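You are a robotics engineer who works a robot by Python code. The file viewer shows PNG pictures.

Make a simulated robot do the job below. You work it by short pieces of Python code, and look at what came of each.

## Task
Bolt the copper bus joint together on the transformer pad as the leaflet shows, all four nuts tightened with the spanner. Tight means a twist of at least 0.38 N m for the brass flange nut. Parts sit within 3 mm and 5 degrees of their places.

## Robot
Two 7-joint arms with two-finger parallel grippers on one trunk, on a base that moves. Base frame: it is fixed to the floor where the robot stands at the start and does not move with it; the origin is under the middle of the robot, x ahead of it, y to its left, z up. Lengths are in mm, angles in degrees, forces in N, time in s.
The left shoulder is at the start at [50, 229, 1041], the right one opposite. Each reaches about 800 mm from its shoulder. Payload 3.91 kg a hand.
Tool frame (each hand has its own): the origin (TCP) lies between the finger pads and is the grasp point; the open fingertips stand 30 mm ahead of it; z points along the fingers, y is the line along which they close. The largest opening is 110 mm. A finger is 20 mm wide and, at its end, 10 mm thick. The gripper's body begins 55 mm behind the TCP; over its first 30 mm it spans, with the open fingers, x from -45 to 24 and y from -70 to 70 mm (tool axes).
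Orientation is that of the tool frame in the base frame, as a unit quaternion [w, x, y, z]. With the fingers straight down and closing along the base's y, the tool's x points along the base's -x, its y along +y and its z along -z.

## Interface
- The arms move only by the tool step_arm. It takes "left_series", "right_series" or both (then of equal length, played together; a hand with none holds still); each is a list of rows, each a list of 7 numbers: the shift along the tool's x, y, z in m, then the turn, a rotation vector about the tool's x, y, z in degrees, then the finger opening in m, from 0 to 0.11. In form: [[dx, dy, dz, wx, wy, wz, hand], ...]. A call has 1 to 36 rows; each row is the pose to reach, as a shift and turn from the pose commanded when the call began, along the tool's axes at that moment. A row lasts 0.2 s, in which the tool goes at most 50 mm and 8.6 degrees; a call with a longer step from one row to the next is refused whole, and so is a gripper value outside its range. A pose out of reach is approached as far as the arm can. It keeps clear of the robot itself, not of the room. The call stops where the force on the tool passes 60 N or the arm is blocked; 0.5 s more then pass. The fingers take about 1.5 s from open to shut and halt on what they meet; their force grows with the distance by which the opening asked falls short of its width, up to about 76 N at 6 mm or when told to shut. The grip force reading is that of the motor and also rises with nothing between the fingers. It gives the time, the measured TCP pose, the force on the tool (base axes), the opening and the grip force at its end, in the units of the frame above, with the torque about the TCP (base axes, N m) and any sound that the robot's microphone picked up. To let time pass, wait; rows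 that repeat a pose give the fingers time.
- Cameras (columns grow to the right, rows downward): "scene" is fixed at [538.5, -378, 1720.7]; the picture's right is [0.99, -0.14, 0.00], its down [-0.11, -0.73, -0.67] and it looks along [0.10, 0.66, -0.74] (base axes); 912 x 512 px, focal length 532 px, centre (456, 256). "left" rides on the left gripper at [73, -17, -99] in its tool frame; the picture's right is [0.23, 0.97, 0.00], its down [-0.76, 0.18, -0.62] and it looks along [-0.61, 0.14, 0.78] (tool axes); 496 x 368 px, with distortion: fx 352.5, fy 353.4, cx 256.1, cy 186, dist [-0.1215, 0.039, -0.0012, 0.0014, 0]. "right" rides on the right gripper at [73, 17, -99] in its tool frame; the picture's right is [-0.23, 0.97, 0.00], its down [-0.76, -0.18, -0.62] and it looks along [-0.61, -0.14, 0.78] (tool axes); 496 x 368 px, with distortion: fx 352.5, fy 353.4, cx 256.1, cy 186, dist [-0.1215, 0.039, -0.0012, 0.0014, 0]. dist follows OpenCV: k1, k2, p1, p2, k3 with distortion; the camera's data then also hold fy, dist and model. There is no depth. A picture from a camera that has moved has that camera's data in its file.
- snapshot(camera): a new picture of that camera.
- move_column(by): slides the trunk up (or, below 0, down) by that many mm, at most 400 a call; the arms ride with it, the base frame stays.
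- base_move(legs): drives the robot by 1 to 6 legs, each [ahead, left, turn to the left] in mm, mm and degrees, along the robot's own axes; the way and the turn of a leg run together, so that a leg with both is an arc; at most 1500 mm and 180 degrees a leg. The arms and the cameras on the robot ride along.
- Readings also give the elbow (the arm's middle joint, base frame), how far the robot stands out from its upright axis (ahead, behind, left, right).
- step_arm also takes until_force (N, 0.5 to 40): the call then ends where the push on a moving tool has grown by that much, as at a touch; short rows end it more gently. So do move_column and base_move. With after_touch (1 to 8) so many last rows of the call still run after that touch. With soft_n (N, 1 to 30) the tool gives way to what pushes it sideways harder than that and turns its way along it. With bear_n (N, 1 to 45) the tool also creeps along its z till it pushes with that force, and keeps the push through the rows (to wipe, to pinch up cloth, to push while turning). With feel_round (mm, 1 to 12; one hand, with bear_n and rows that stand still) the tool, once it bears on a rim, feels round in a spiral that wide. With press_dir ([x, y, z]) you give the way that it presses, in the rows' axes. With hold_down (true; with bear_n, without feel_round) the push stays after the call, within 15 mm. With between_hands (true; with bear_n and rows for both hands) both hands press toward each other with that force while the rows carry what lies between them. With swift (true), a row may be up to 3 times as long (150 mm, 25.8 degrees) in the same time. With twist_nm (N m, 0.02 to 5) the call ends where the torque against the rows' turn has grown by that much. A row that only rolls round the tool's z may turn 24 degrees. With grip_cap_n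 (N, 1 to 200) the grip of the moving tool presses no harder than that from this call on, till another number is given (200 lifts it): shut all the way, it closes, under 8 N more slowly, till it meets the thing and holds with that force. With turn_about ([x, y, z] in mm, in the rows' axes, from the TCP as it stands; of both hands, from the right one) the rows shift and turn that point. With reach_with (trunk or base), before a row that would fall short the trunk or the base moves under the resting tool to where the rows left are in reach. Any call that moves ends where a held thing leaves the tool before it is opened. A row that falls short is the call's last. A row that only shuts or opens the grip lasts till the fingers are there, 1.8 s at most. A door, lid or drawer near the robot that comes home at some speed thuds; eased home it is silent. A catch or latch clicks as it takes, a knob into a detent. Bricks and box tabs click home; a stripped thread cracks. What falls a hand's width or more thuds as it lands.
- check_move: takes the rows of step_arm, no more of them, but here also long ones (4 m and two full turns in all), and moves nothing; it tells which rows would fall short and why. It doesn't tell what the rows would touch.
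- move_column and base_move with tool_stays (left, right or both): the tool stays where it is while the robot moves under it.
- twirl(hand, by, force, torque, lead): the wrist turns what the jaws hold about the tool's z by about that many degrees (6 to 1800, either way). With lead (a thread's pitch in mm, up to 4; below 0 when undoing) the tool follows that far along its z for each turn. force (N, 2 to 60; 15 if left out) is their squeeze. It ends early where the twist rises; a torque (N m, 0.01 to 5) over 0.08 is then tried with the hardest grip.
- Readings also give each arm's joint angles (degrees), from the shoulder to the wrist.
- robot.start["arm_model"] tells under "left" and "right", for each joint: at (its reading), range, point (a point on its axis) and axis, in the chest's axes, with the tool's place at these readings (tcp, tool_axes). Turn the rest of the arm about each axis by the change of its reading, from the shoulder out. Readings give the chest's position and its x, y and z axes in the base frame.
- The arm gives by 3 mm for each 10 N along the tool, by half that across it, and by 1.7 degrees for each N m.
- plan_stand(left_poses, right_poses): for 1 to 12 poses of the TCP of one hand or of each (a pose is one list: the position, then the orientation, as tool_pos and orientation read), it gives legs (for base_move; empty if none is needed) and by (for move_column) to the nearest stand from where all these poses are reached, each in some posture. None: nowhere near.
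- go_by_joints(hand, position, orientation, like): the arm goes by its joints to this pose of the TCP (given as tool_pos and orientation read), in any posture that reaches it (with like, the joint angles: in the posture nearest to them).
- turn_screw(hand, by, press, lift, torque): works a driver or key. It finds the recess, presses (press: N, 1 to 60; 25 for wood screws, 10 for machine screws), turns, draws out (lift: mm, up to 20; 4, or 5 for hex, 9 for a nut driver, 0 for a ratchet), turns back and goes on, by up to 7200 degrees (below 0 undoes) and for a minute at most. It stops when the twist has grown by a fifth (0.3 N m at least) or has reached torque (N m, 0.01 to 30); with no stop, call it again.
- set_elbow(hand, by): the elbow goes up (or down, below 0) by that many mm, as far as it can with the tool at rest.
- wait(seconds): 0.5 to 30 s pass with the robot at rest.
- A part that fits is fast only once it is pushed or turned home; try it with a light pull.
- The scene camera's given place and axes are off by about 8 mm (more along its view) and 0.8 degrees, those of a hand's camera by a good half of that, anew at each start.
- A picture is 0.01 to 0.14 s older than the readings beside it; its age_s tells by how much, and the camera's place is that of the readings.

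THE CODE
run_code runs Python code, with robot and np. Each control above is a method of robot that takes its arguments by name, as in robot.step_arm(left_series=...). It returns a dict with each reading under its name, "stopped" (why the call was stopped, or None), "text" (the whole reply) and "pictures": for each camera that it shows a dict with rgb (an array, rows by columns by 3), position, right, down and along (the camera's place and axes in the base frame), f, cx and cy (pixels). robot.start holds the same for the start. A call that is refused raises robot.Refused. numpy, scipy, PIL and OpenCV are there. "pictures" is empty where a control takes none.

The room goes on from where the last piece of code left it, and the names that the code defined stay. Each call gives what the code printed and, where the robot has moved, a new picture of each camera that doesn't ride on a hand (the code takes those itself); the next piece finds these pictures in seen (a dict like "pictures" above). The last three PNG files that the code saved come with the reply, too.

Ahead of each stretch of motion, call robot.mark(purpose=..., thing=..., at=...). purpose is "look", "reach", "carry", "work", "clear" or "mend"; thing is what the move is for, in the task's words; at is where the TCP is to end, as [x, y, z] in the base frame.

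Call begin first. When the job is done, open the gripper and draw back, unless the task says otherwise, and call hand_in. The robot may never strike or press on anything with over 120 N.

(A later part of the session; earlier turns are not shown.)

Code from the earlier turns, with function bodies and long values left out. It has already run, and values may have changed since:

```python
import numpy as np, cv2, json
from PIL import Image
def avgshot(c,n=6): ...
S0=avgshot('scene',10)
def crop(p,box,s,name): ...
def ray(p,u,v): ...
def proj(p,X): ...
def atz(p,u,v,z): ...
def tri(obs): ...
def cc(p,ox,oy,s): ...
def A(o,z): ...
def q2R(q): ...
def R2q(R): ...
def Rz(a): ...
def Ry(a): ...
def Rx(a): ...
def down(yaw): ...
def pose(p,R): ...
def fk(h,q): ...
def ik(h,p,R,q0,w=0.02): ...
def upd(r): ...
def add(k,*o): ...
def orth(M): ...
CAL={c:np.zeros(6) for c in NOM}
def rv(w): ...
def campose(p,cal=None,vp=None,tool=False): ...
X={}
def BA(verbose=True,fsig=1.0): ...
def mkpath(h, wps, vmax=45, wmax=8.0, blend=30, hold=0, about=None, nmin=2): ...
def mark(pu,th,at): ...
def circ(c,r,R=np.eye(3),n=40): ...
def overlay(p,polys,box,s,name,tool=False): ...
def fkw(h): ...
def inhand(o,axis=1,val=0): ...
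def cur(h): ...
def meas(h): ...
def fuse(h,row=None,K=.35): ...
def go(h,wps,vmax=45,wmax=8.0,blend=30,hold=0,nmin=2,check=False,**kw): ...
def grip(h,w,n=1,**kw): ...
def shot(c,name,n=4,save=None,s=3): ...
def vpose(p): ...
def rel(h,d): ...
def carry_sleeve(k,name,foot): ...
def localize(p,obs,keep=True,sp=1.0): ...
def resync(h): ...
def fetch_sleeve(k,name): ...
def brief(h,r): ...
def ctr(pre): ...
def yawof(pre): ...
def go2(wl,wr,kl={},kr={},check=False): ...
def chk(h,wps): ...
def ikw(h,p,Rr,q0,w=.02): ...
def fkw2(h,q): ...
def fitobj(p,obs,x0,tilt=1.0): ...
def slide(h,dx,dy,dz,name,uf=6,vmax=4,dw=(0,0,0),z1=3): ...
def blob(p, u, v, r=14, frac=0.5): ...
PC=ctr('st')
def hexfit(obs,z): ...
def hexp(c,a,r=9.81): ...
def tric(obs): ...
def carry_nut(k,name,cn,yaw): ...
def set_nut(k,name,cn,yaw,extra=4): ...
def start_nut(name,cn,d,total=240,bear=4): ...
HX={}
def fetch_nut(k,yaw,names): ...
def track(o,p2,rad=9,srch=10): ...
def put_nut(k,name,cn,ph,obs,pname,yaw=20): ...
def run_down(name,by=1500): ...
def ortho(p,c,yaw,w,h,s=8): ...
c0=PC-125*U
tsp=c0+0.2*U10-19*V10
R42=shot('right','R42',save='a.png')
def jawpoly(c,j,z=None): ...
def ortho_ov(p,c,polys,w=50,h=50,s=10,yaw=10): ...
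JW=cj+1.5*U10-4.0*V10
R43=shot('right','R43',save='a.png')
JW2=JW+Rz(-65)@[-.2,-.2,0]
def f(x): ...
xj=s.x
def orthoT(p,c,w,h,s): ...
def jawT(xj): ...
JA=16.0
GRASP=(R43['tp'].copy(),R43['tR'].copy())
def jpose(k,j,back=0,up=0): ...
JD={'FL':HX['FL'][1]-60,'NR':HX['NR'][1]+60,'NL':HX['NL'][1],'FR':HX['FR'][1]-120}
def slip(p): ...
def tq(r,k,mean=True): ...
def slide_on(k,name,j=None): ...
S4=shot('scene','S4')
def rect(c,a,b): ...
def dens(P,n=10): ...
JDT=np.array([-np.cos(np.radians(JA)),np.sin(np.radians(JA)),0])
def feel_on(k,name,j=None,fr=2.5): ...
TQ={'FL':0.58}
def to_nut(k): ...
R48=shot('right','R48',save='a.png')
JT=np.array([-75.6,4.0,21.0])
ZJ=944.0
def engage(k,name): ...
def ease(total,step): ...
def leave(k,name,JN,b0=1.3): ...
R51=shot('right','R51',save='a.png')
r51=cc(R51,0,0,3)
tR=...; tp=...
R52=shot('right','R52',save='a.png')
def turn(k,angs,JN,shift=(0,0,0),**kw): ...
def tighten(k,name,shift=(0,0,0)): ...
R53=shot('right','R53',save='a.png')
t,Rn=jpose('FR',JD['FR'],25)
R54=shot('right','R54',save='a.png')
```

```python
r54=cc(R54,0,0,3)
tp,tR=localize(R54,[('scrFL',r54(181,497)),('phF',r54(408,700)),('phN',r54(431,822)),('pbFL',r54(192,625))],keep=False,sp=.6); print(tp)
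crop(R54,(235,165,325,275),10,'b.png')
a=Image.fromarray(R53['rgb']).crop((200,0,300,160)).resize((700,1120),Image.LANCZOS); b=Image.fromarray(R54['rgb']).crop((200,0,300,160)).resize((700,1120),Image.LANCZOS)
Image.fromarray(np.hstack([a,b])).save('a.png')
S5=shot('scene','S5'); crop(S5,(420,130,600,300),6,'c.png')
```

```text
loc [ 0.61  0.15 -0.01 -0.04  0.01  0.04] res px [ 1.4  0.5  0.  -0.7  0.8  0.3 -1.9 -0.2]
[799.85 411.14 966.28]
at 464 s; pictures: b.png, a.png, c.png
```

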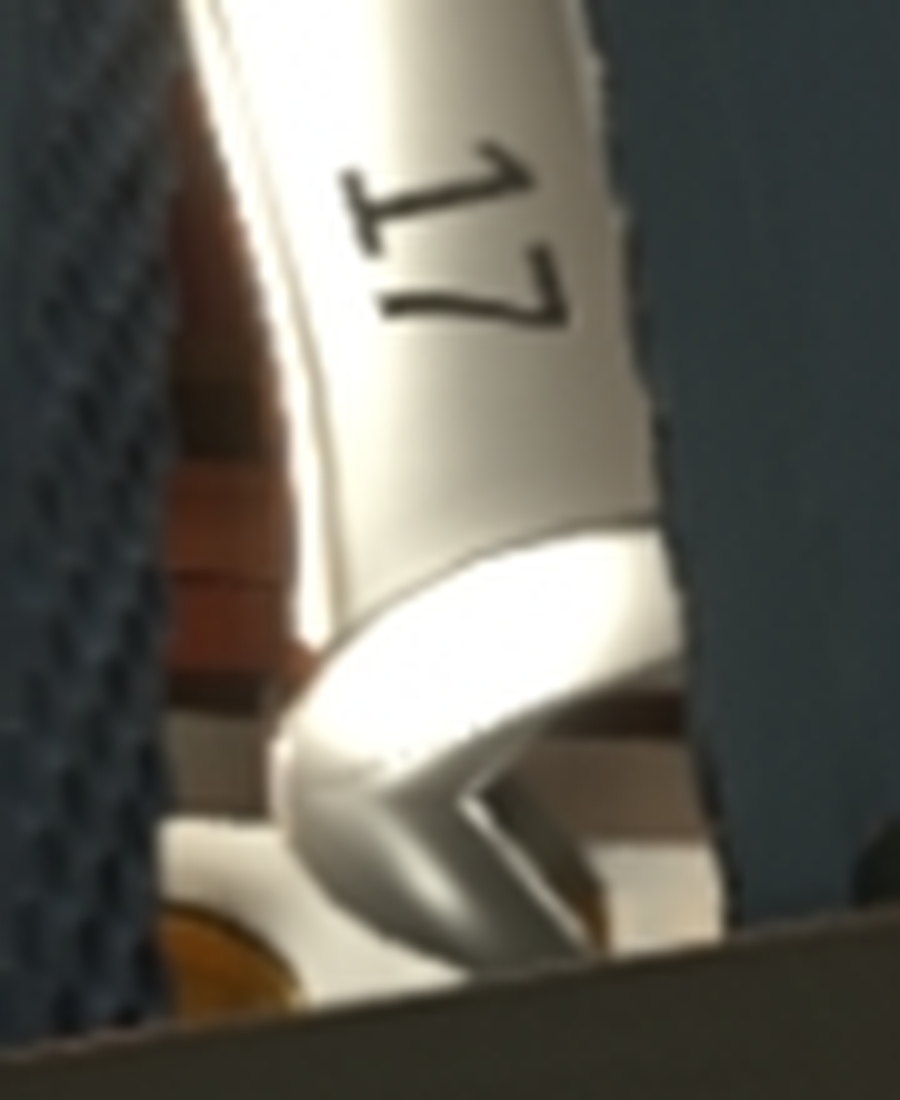

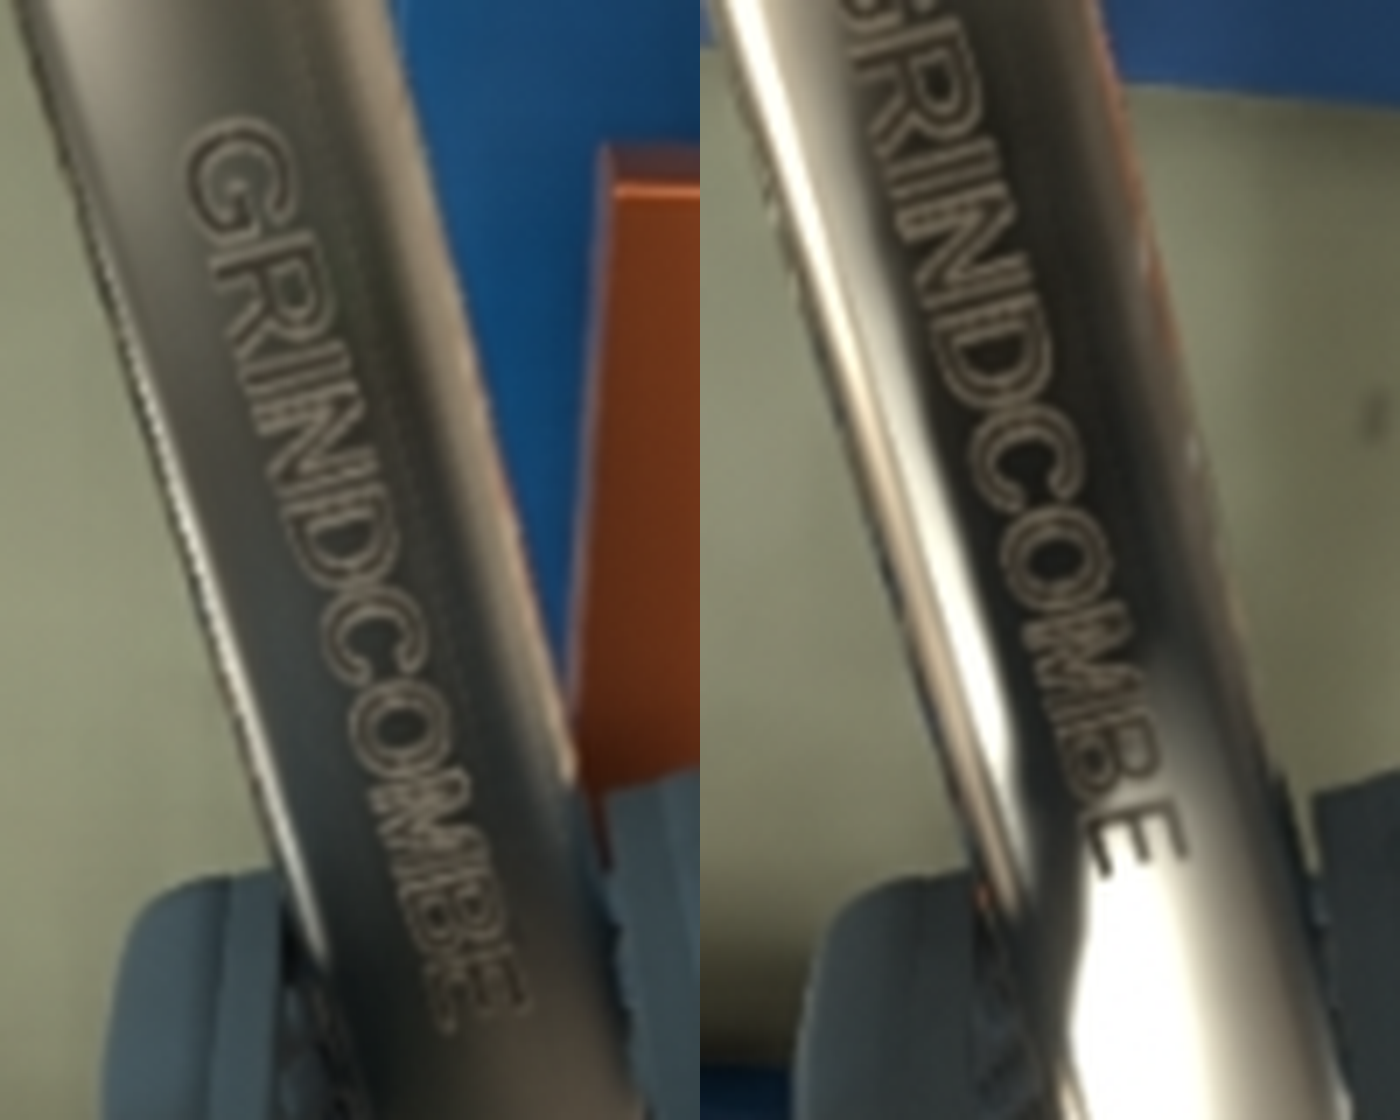

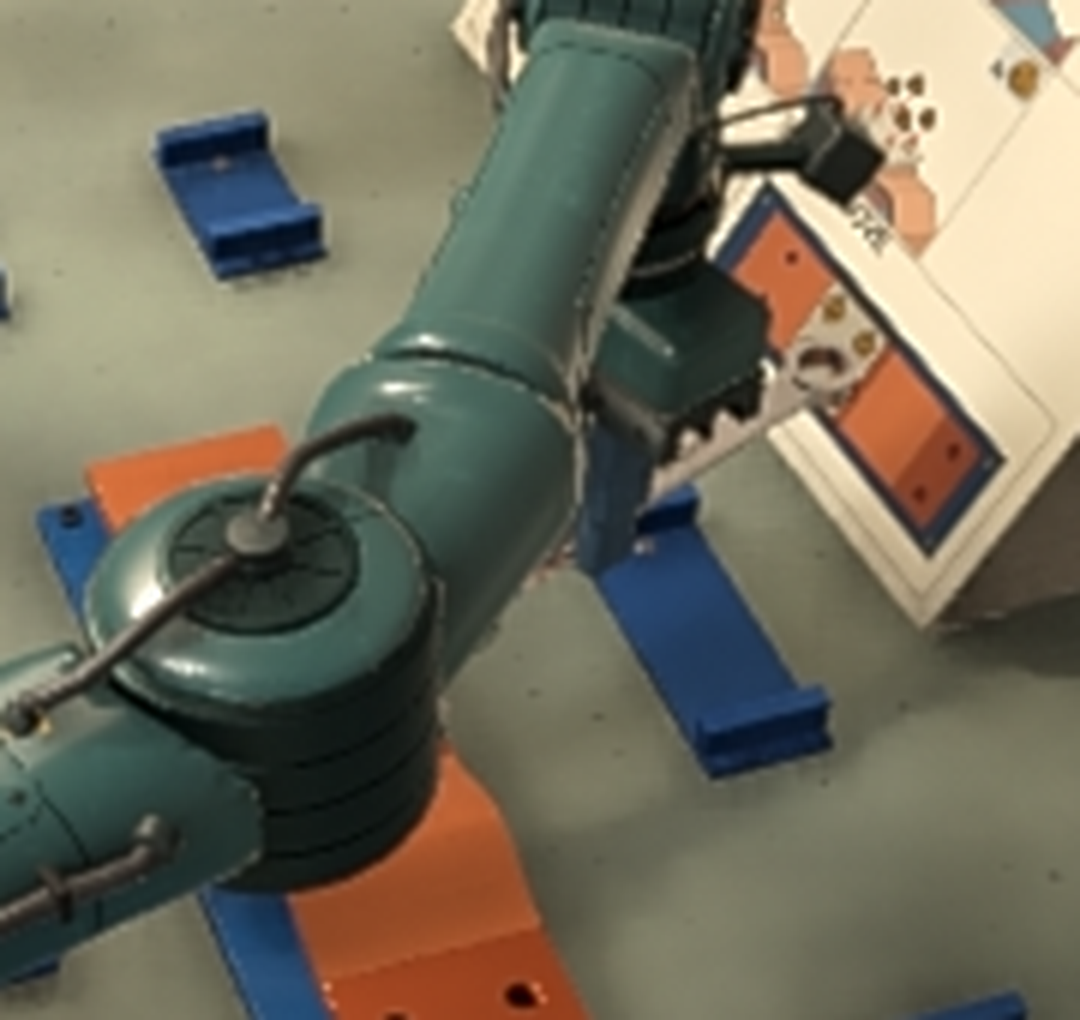

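```python
# spanner model in the earlier in-hand pose (picture R53), origin at the jaw seat
za=cc(R53,200,0,7); zb=cc(R54,200,0,7); zc=cc(R54,235,165,10); zd=cc(R48,250,190,10)
def onplane(o,z0=21.0,pitch=0.012):
    oo,d=ray(campose(o[0],tool=True),o[1],o[2]); n=np.array([pitch,0,1.]); return oo+d*((z0-oo@n)/(d@n))
Rp=rv([0,np.degrees(0.012),0])
MOD={k:Rp.T@(onplane(o)-JT) for k,o in [('E',za(447,1032)),('O',za(396,733)),('Rl',za(250,365)),('D',za(347,545)),('one',zd(1122-700,110)),('sev',zd(1160-700,255)),('tail',zd(982-700,238)),('foot',zd(945-700,108))]}
MOD['thN']=np.array([0,0,0.])+JDT*-5.0+np.array([-np.sin(np.radians(JA)),-np.cos(np.radians(JA)),0])*8.8
print(MOD)
ob=[('E',zb(405,875)),('O',zb(357,562)),('Rl',zb(188,170)),('D',zb(292,358)),('one',zc(522,177)),('sev',zc(562,325)),('tail',zc(382,308)),('foot',zc(345,175)),('thN',zc(472,797))]
xj2=fitobj(R54,[(MOD[k],o) for k,o in ob],[-66,4,24,0,0,0],tilt=5)
print('seat world',tp+tR@xj2[:3])
def show_view(p,Rr,name):
    q=dict(R54); q['tp']=p; q['tR']=Rr; q['name']='x'
    overlay(q,[hexp(X['st'+k],0) for k in ['NL','FL','NR','FR']],(0,0,496,300),2,name)
Rc=cur('right')[1]
show_view(np.r_[(PC+Rc@[35,0,0])[:2],1010],Rc,'a.png')
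Rv=down(-170); show_view(np.r_[(PC+Rv@[-8,0,0])[:2],1020],Rv,'b.png')
```

```text
{'E': array([77.38, -5.81,  0.91]), 'O': array([96.35, -4.2 ,  0.91]), 'Rl': array([117.05,  -6.4 ,   0.91]), 'D': array([107.06,  -4.13,   0.91]), 'one': array([46.09,  0.21,  0.91]), 'sev': array([36.57,  0.37,  0.91]), 'tail': array([39.75, -7.56,  0.91]), 'foot': array([48.19, -7.57,  0.91]), 'thN': array([ 2.38, -9.84,  0.  ])}
obj [-64.77   3.47  24.5   -3.92   4.54   0.56] res [-0.   1.1 -1.1  0.5  0.3 -0.9  0.6  0.6  0.3 -0.2  0.2 -0.1 -0.3 -0.9
 -0.4 -1.   0.4  0.9]
seat world [744.71 376.61 942.31]
at 464 s; pictures: a.png, b.png
```

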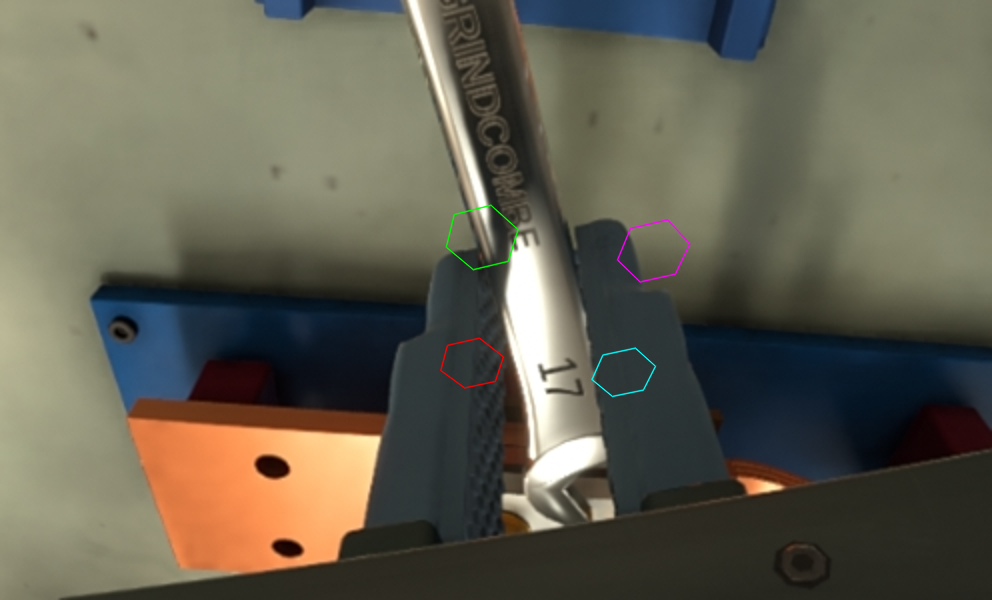

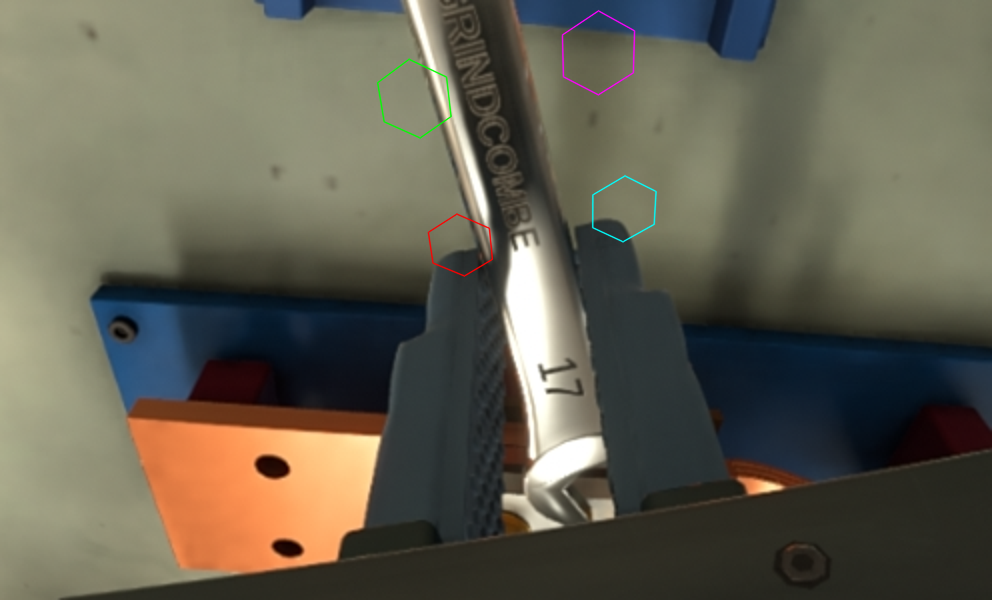

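```python
import inspect
print(cur('right'), meas('right'))
print(HX, JD, JT, JA, ZJ, xj2)
print(MOD)
```

```text
(array([799.85, 411.14, 966.28]), array([[ 0.88,  0.48, -0.  ],
       [ 0.48, -0.88, -0.01],
       [-0.01,  0.  , -1.  ]])) (array([798.5, 411. , 966.7]), array([[ 0.88,  0.48, -0.  ],
       [ 0.48, -0.88, -0.01],
       [-0.01,  0.  , -1.  ]]))
{'FL': (array([710.73, 397.86, 943.6 ]), np.float64(-4.589619904995425)), 'NR': (array([677.18, 345.44, 943.6 ]), np.float64(-10.576696307621743)), 'FR': (array([718.63, 352.81, 943.6 ]), np.float64(-15.253636075445712)), 'NL': (array([669.28, 390.9 , 943.6 ]), np.float64(-8.32069414614483))} {'FL': np.float64(-64.58961990499543), 'NR': np.float64(49.423303692378255), 'NL': np.float64(-8.32069414614483), 'FR': np.float64(-135.2536360754457)} [-75.6   4.   21. ] 16.0 944.0 [-64.77   3.47  24.5   -3.92   4.54   0.56]
{'E': array([77.38, -5.81,  0.91]), 'O': array([96.35, -4.2 ,  0.91]), 'Rl': array([117.05,  -6.4 ,   0.91]), 'D': array([107.06,  -4.13,   0.91]), 'one': array([46.09,  0.21,  0.91]), 'sev': array([36.57,  0.37,  0.91]), 'tail': array([39.75, -7.56,  0.91]), 'foot': array([48.19, -7.57,  0.91]), 'thN': array([ 2.38, -9.84,  0.  ])}
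at 464 s; pictures: none, as the robot has not moved
```

```python
R55=shot('right','R55',save='a.png')
S55=shot('scene','S55')
uvc=proj(campose(S55),PC); print(uvc)
crop(S55,(int(uvc[0])-110,int(uvc[1])-110,int(uvc[0])+110,int(uvc[1])+80),5,'b.png')
crop(R43,(0,0,496,300),3,'c.png')
print(GRASP, tsp, JW2, c0)
```

```text
[469.86 234.73]
(array([574.4 , 333.9 , 905.68]), array([[-0.17,  0.99,  0.  ],
       [ 0.99,  0.17,  0.  ],
       [ 0.  ,  0.  , -1.  ]])) [574.38 331.74 905.8 ] [588.07 260.17 885.3 ] [570.88 350.41 885.  ]
at 464 s; pictures: a.png, b.png, c.png
```

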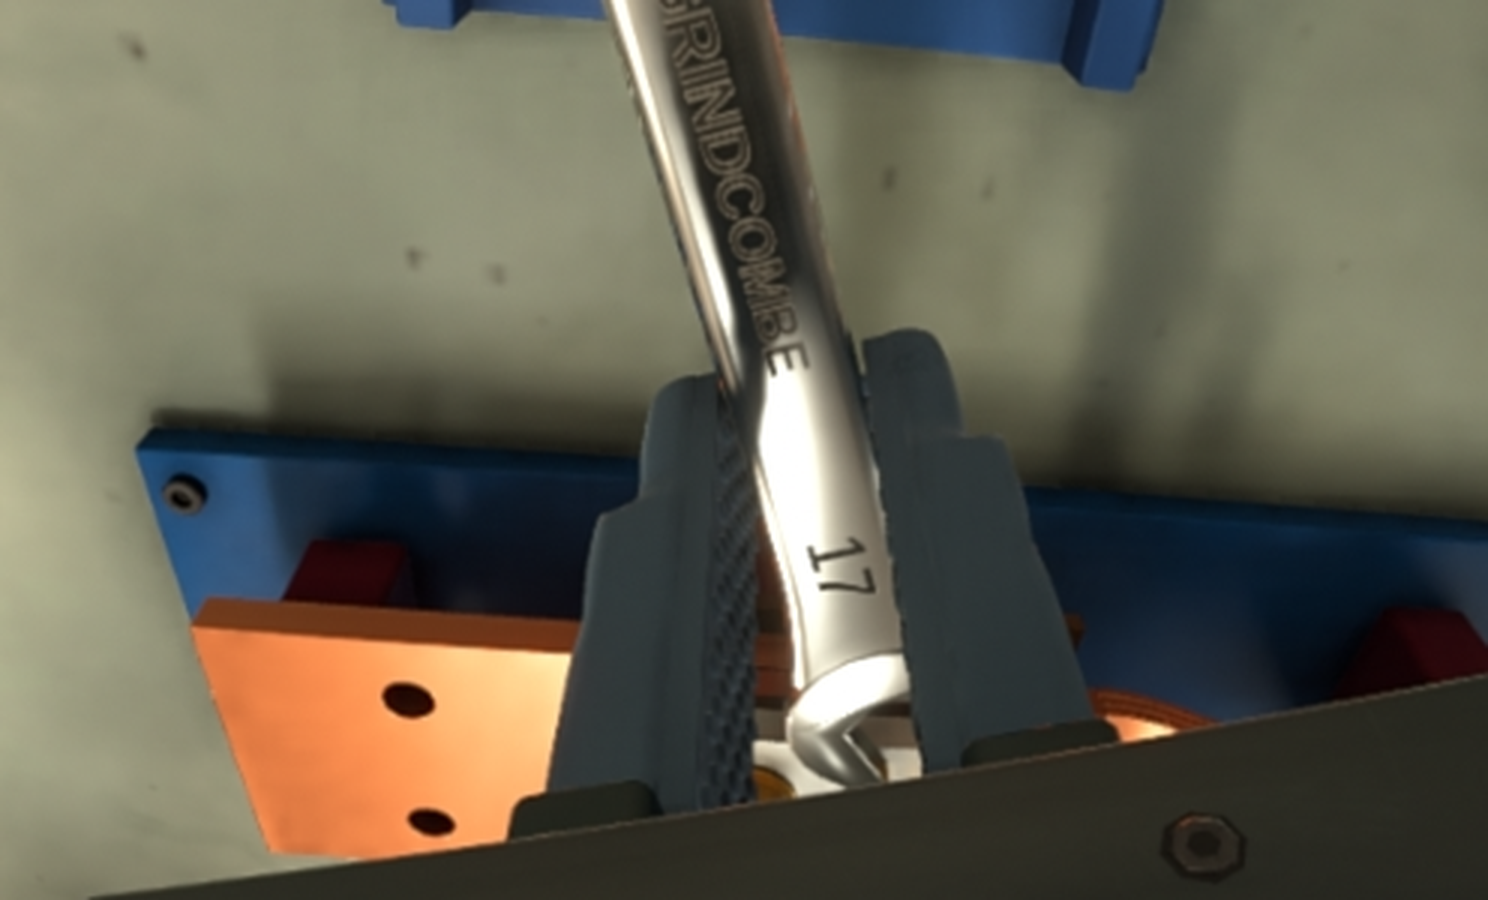

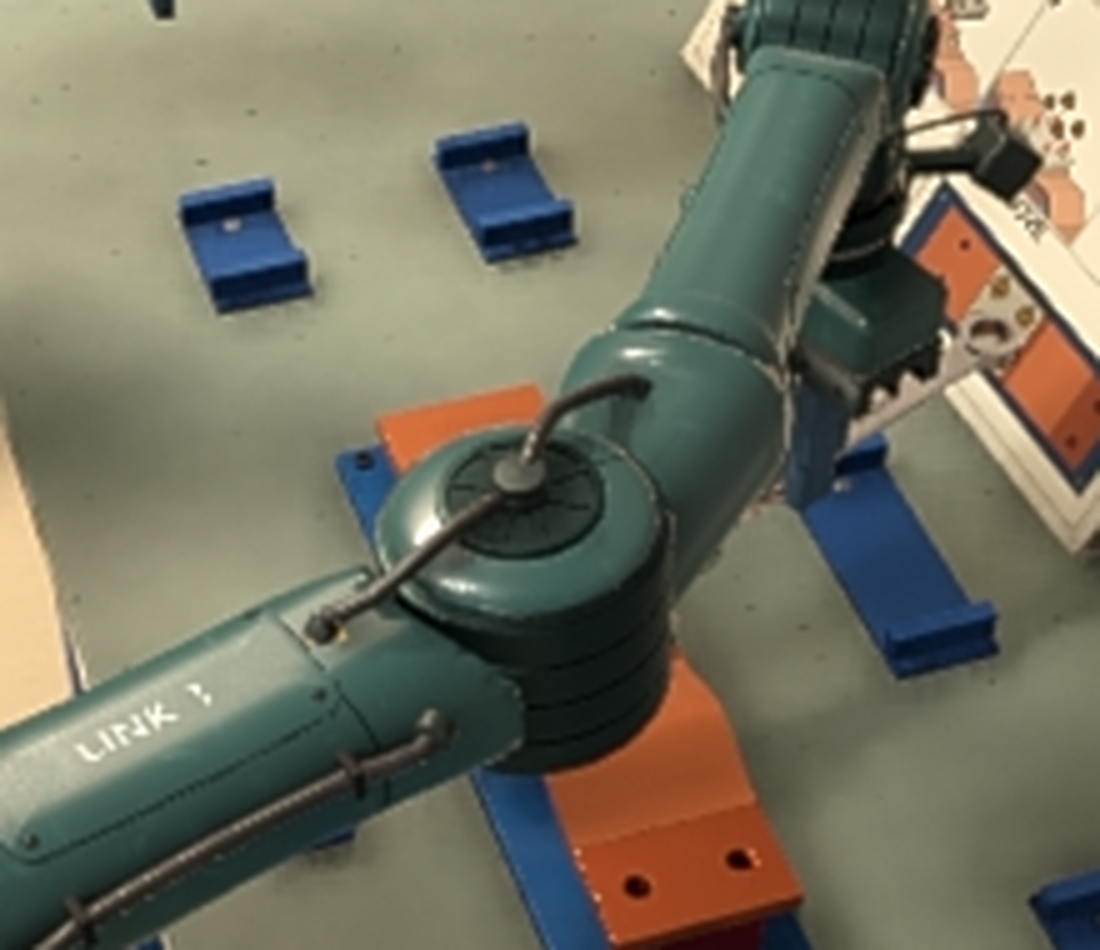

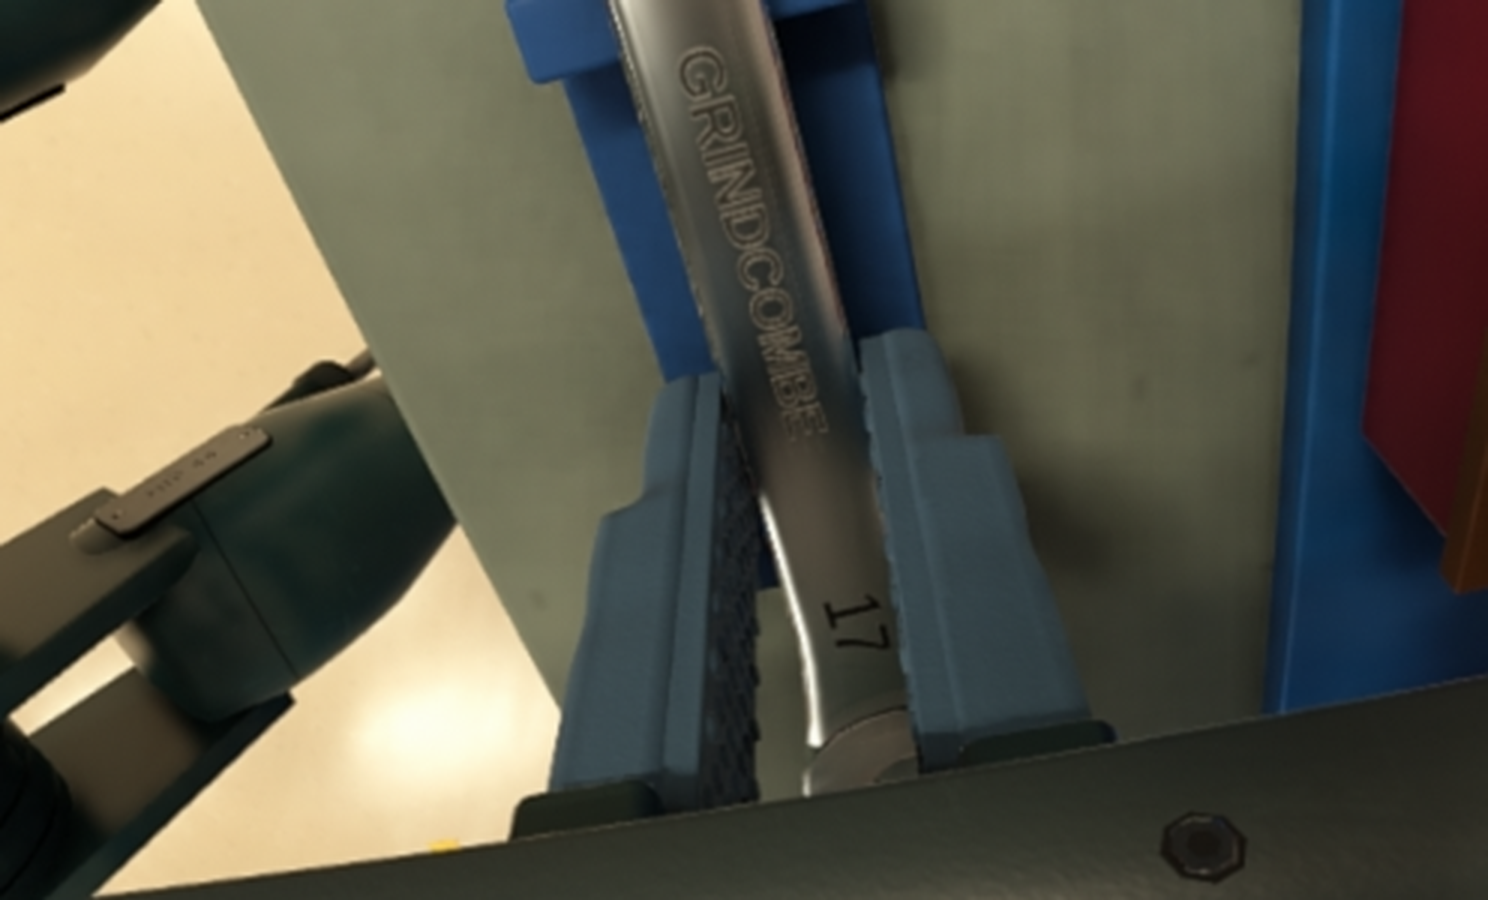

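```python
L55=shot('left','L55'); crop(L55,(0,0,496,368),2,'a.png')
print(cur('left'))
crop(S55,(520,150,580,220),14,'b.png')
crop(R55,(230,160,330,280),9,'c.png')
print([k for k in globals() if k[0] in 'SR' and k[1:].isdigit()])
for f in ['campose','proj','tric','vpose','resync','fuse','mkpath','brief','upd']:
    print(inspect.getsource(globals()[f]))
```

```text
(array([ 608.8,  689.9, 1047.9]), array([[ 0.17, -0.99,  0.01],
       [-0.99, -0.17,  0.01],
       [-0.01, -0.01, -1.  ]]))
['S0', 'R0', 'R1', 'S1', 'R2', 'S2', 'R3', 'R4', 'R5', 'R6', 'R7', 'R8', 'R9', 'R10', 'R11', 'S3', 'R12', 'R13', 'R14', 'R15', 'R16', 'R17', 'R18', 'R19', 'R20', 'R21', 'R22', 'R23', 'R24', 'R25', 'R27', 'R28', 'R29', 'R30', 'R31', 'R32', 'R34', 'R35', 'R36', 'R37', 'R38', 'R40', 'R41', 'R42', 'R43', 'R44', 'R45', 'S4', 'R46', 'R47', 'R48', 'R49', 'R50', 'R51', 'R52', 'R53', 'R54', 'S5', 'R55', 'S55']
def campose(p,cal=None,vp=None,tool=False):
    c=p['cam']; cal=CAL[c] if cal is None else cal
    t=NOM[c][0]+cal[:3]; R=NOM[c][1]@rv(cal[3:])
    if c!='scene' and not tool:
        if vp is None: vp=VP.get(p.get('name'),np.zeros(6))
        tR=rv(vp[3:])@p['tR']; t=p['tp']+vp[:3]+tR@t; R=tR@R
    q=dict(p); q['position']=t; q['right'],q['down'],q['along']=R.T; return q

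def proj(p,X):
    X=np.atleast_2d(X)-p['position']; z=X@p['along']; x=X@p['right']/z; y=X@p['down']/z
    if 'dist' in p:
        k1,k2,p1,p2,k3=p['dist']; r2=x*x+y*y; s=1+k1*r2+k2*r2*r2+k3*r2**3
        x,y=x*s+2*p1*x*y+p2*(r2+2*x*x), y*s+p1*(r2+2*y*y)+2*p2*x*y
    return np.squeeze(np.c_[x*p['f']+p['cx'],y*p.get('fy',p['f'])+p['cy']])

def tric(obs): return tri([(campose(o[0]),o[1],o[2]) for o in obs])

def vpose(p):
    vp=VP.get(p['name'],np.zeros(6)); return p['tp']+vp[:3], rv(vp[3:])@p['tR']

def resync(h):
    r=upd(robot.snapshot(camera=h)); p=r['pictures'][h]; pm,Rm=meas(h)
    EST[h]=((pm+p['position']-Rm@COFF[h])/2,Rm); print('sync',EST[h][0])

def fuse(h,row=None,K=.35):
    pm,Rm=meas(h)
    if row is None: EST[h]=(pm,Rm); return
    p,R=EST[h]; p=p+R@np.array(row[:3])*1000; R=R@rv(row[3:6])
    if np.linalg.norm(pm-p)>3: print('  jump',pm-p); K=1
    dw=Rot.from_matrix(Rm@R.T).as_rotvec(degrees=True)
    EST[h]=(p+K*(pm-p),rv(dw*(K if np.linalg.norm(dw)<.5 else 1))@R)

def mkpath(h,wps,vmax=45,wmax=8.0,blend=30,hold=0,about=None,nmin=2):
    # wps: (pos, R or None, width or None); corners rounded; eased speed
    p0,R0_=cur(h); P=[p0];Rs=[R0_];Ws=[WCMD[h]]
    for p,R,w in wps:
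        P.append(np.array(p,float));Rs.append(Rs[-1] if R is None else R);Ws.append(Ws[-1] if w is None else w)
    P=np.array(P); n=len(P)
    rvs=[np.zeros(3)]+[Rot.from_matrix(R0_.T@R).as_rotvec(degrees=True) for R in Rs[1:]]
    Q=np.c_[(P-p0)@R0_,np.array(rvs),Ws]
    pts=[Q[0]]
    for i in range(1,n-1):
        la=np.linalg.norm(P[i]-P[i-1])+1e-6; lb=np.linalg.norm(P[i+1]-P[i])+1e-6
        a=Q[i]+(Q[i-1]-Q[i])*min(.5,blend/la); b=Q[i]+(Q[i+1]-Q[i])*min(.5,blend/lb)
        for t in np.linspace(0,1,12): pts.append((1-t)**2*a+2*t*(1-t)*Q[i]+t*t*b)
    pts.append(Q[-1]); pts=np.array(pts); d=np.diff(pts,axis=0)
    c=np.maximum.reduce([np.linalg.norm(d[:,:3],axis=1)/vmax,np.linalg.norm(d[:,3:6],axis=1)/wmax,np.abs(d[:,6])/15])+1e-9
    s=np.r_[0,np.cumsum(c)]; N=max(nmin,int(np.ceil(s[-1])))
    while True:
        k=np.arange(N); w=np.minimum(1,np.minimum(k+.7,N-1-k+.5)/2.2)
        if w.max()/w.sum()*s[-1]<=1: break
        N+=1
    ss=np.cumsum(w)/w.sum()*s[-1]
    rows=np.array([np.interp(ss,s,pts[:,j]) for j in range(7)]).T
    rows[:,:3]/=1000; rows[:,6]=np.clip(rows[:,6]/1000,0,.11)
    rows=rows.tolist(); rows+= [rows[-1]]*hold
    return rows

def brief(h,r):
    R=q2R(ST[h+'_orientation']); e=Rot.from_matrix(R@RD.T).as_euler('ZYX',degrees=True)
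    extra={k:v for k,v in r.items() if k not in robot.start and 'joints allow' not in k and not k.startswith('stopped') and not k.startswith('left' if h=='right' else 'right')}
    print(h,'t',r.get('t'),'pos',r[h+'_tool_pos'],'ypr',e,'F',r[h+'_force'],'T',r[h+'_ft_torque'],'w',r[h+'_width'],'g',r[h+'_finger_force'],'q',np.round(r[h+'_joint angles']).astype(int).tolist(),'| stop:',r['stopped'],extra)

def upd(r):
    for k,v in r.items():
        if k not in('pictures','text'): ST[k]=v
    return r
at 464 s; pictures: a.png, b.png, c.png
```

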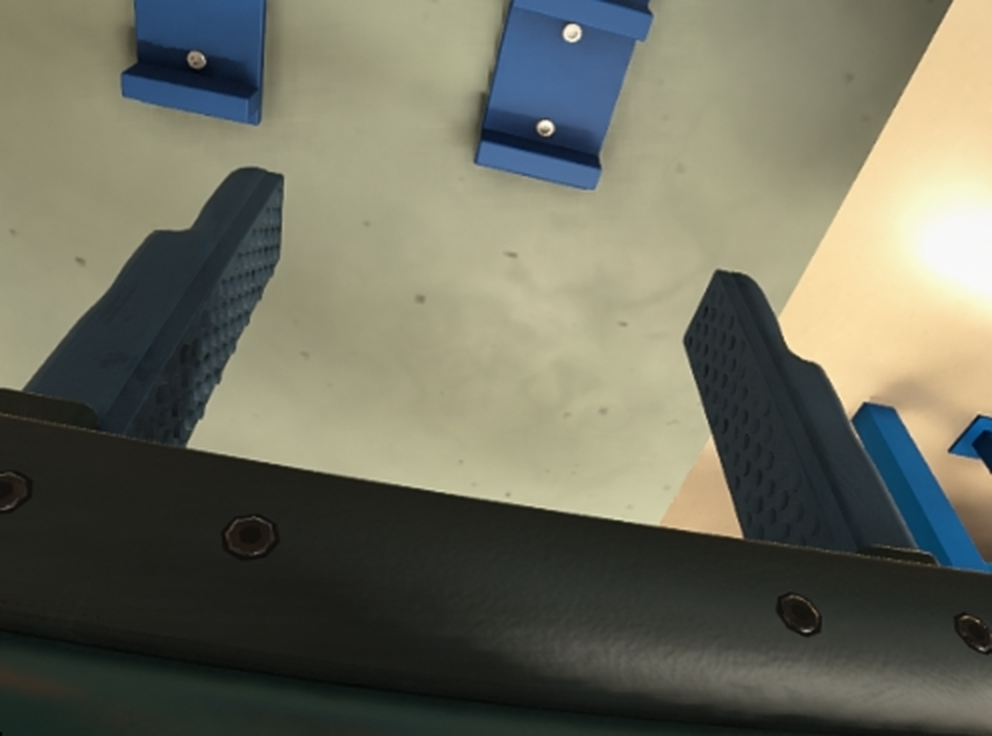

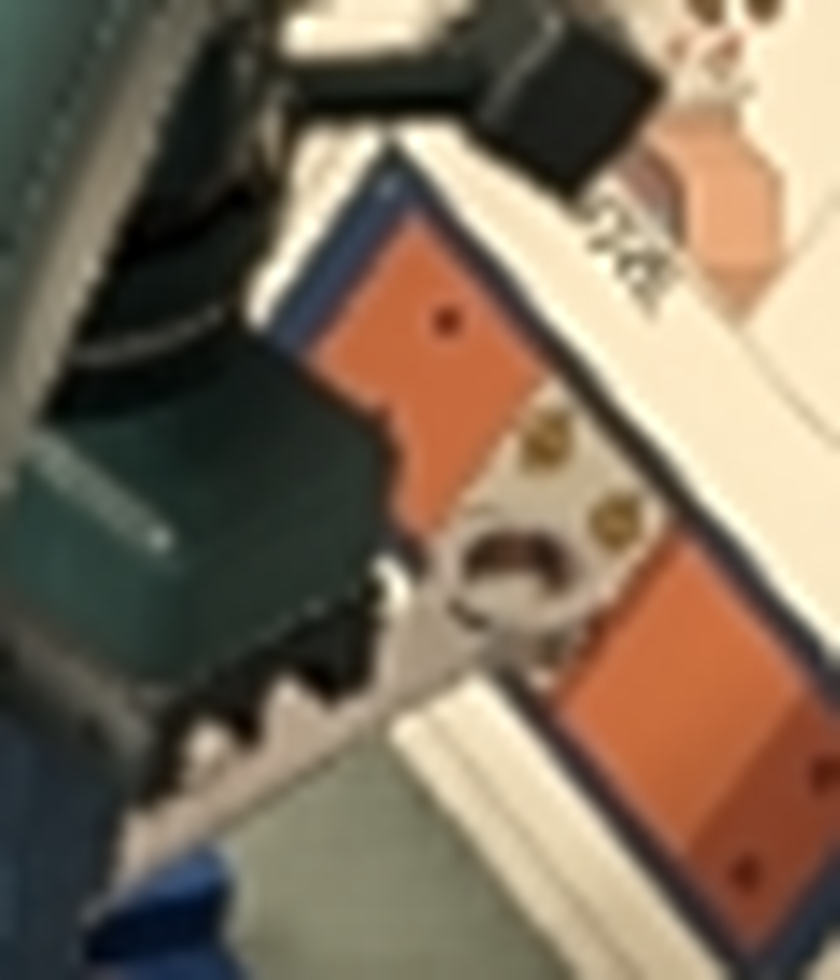

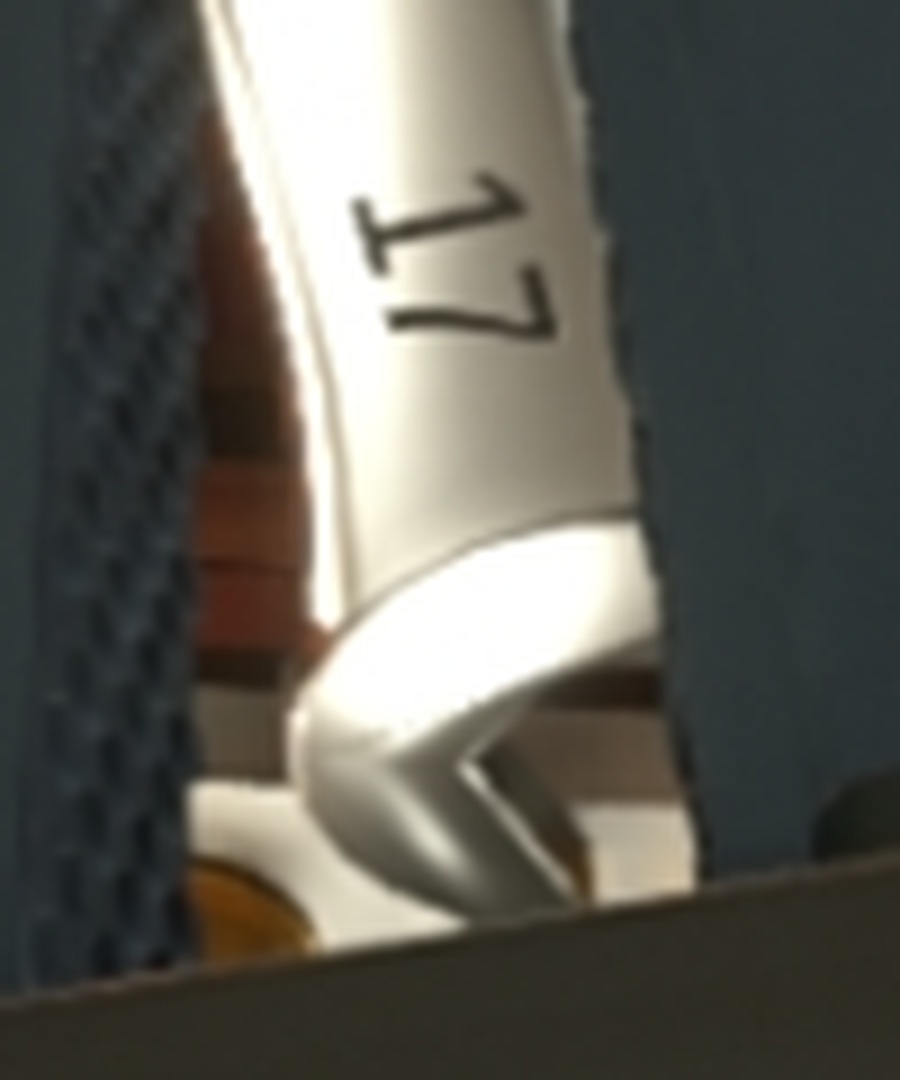

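```python
print(CAL, [k for k in X], X['spA'])
u=proj(campose(S0),c0); print(u)
crop(S0,(385,235,445,325),11,'a.png')
print({k:v for k,v in S4.items() if k in('tp','tR','name')})
crop(S4,(0,0,912,512),1,'b.png')
for n in ['R40','R41','R42','R43','R44','R45','R46']:
    p=globals()[n]; print(n,p['tp'])
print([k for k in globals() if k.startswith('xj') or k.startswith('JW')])
crop(R42,(0,0,496,368),3,'c.png')
```

```text
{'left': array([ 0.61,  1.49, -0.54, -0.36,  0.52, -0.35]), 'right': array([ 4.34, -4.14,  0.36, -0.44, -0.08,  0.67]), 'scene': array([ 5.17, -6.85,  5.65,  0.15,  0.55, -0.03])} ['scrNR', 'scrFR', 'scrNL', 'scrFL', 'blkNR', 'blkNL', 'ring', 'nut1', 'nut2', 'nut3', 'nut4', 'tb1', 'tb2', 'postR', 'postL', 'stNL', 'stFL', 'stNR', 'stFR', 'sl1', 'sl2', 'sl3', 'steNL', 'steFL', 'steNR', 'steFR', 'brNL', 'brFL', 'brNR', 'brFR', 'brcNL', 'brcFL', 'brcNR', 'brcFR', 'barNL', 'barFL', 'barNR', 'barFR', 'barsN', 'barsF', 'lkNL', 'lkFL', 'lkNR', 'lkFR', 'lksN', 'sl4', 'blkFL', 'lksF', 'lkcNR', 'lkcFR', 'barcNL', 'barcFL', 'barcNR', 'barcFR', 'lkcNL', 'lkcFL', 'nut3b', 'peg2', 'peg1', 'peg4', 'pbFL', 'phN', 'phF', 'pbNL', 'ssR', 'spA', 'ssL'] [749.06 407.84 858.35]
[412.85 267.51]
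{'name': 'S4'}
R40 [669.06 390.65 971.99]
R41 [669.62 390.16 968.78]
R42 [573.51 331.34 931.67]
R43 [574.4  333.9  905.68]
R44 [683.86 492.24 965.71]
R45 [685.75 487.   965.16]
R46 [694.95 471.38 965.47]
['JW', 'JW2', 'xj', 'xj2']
at 464 s; pictures: a.png, b.png, c.png
```

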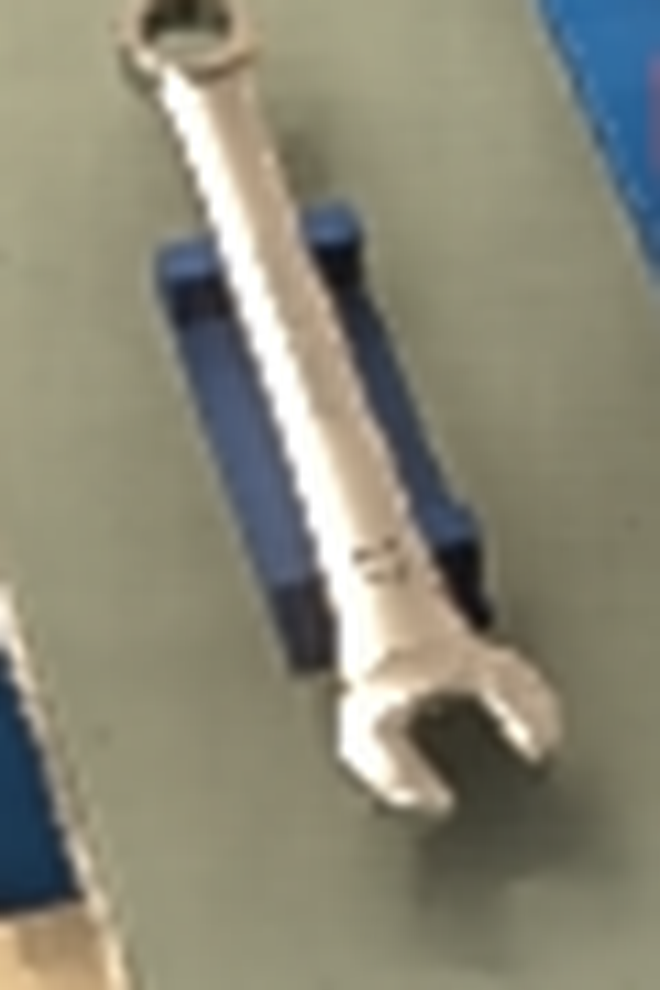

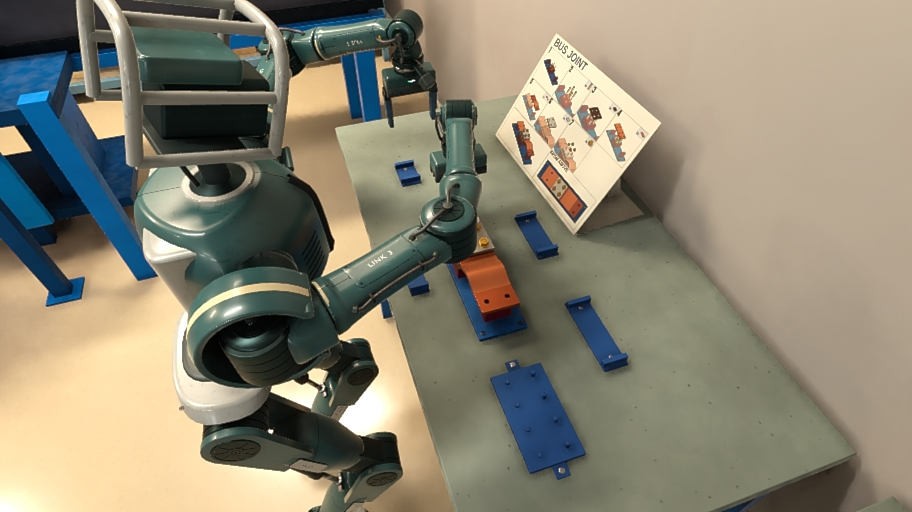

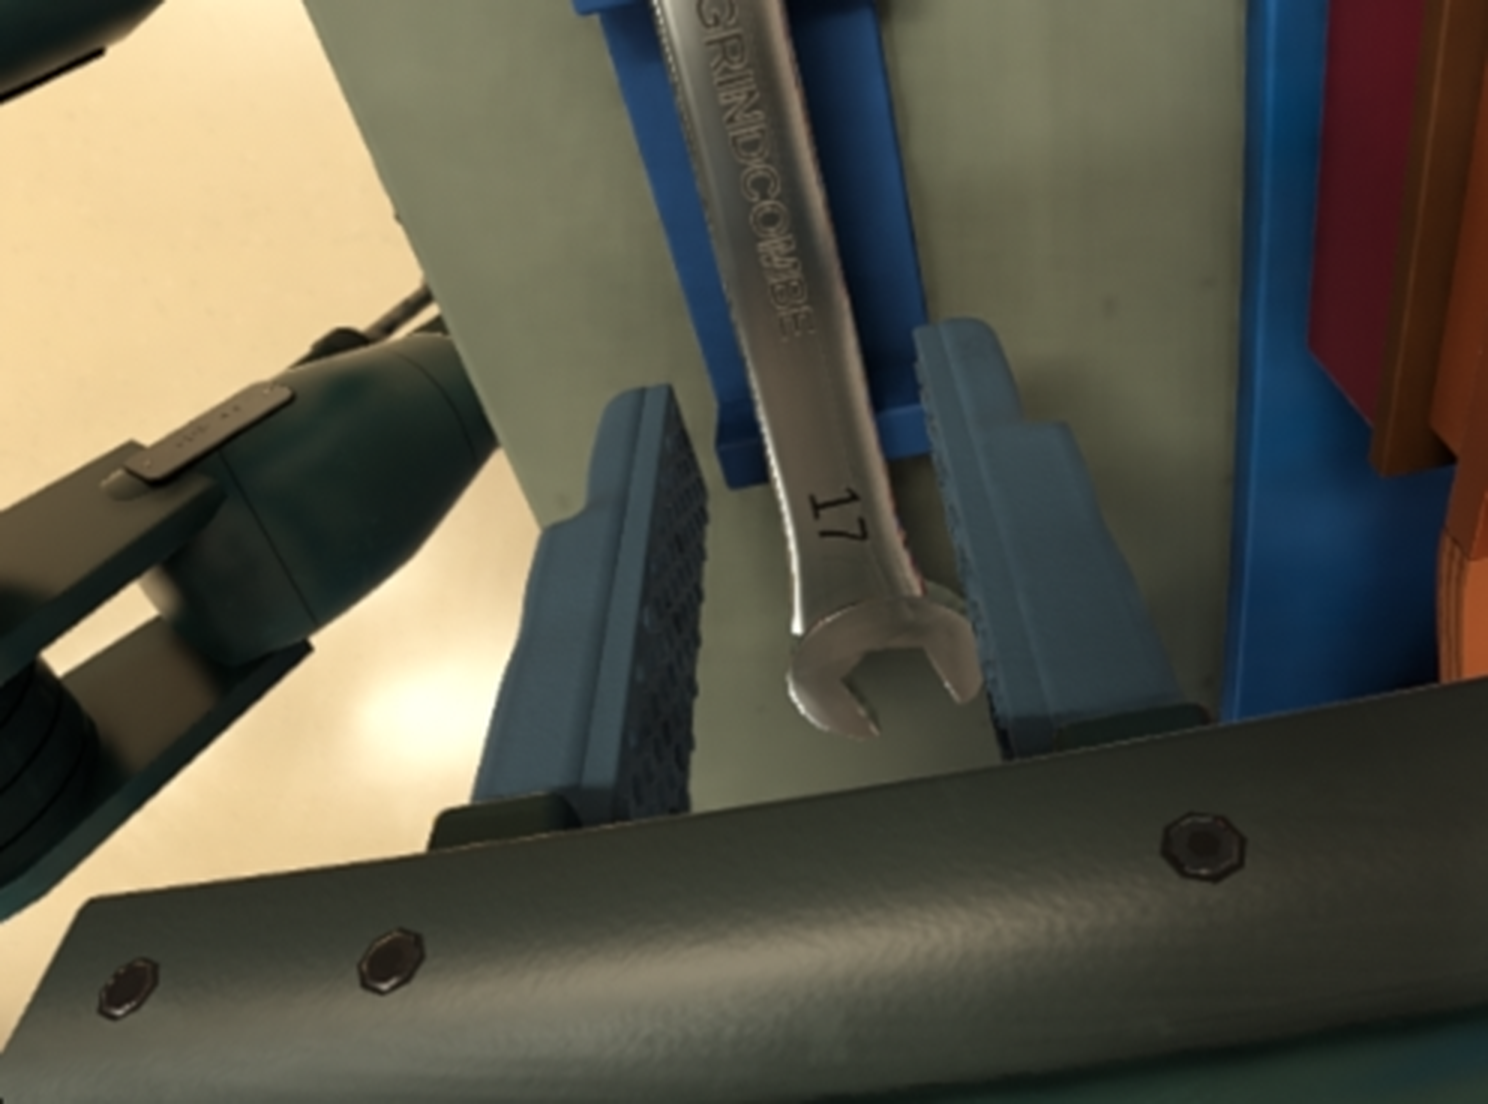

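```python
print(X['ring'], xj, JW, JW2)
g0,gR=GRASP
ringM=gR.T@(X['ring']-g0)-JT; print('ring in model',ringM)
crop(S0,(380,215,430,265),16,'a.png')
overlay(S0,[X['ring']+9.5*np.c_[np.cos(np.linspace(0,6.3,20)),np.sin(np.linspace(0,6.3,20)),np.zeros(20)]],(380,215,430,265),16,'a.png')
p,Rr=cur('right')
th=np.linspace(0,6.3,24); circ=lambda r:np.c_[r*np.cos(th),r*np.sin(th),0*th]
polys=[]
for x in [xj2,np.r_[-65.6,4,21,0,0,0]]:
    polys.append(((ringM+circ(9.5))@rv(x[3:]).T+x[:3])@Rr.T+p)
fing=np.array([[10,9,30],[10,19,30],[-10,19,30],[-10,9,30]])@Rr.T+p
polys.append(fing)
overlay(S55,polys,(505,165,575,235),14,'b.png')
```

```text
[554.67 442.41 885.89] [-73.73   3.85  20.06  -0.     0.07  -0.96] [588.34 260.07 885.3 ] [588.07 260.17 885.3 ]
ring in model [185.81  -5.21  -0.8 ]
at 464 s; pictures: a.png, b.png
```

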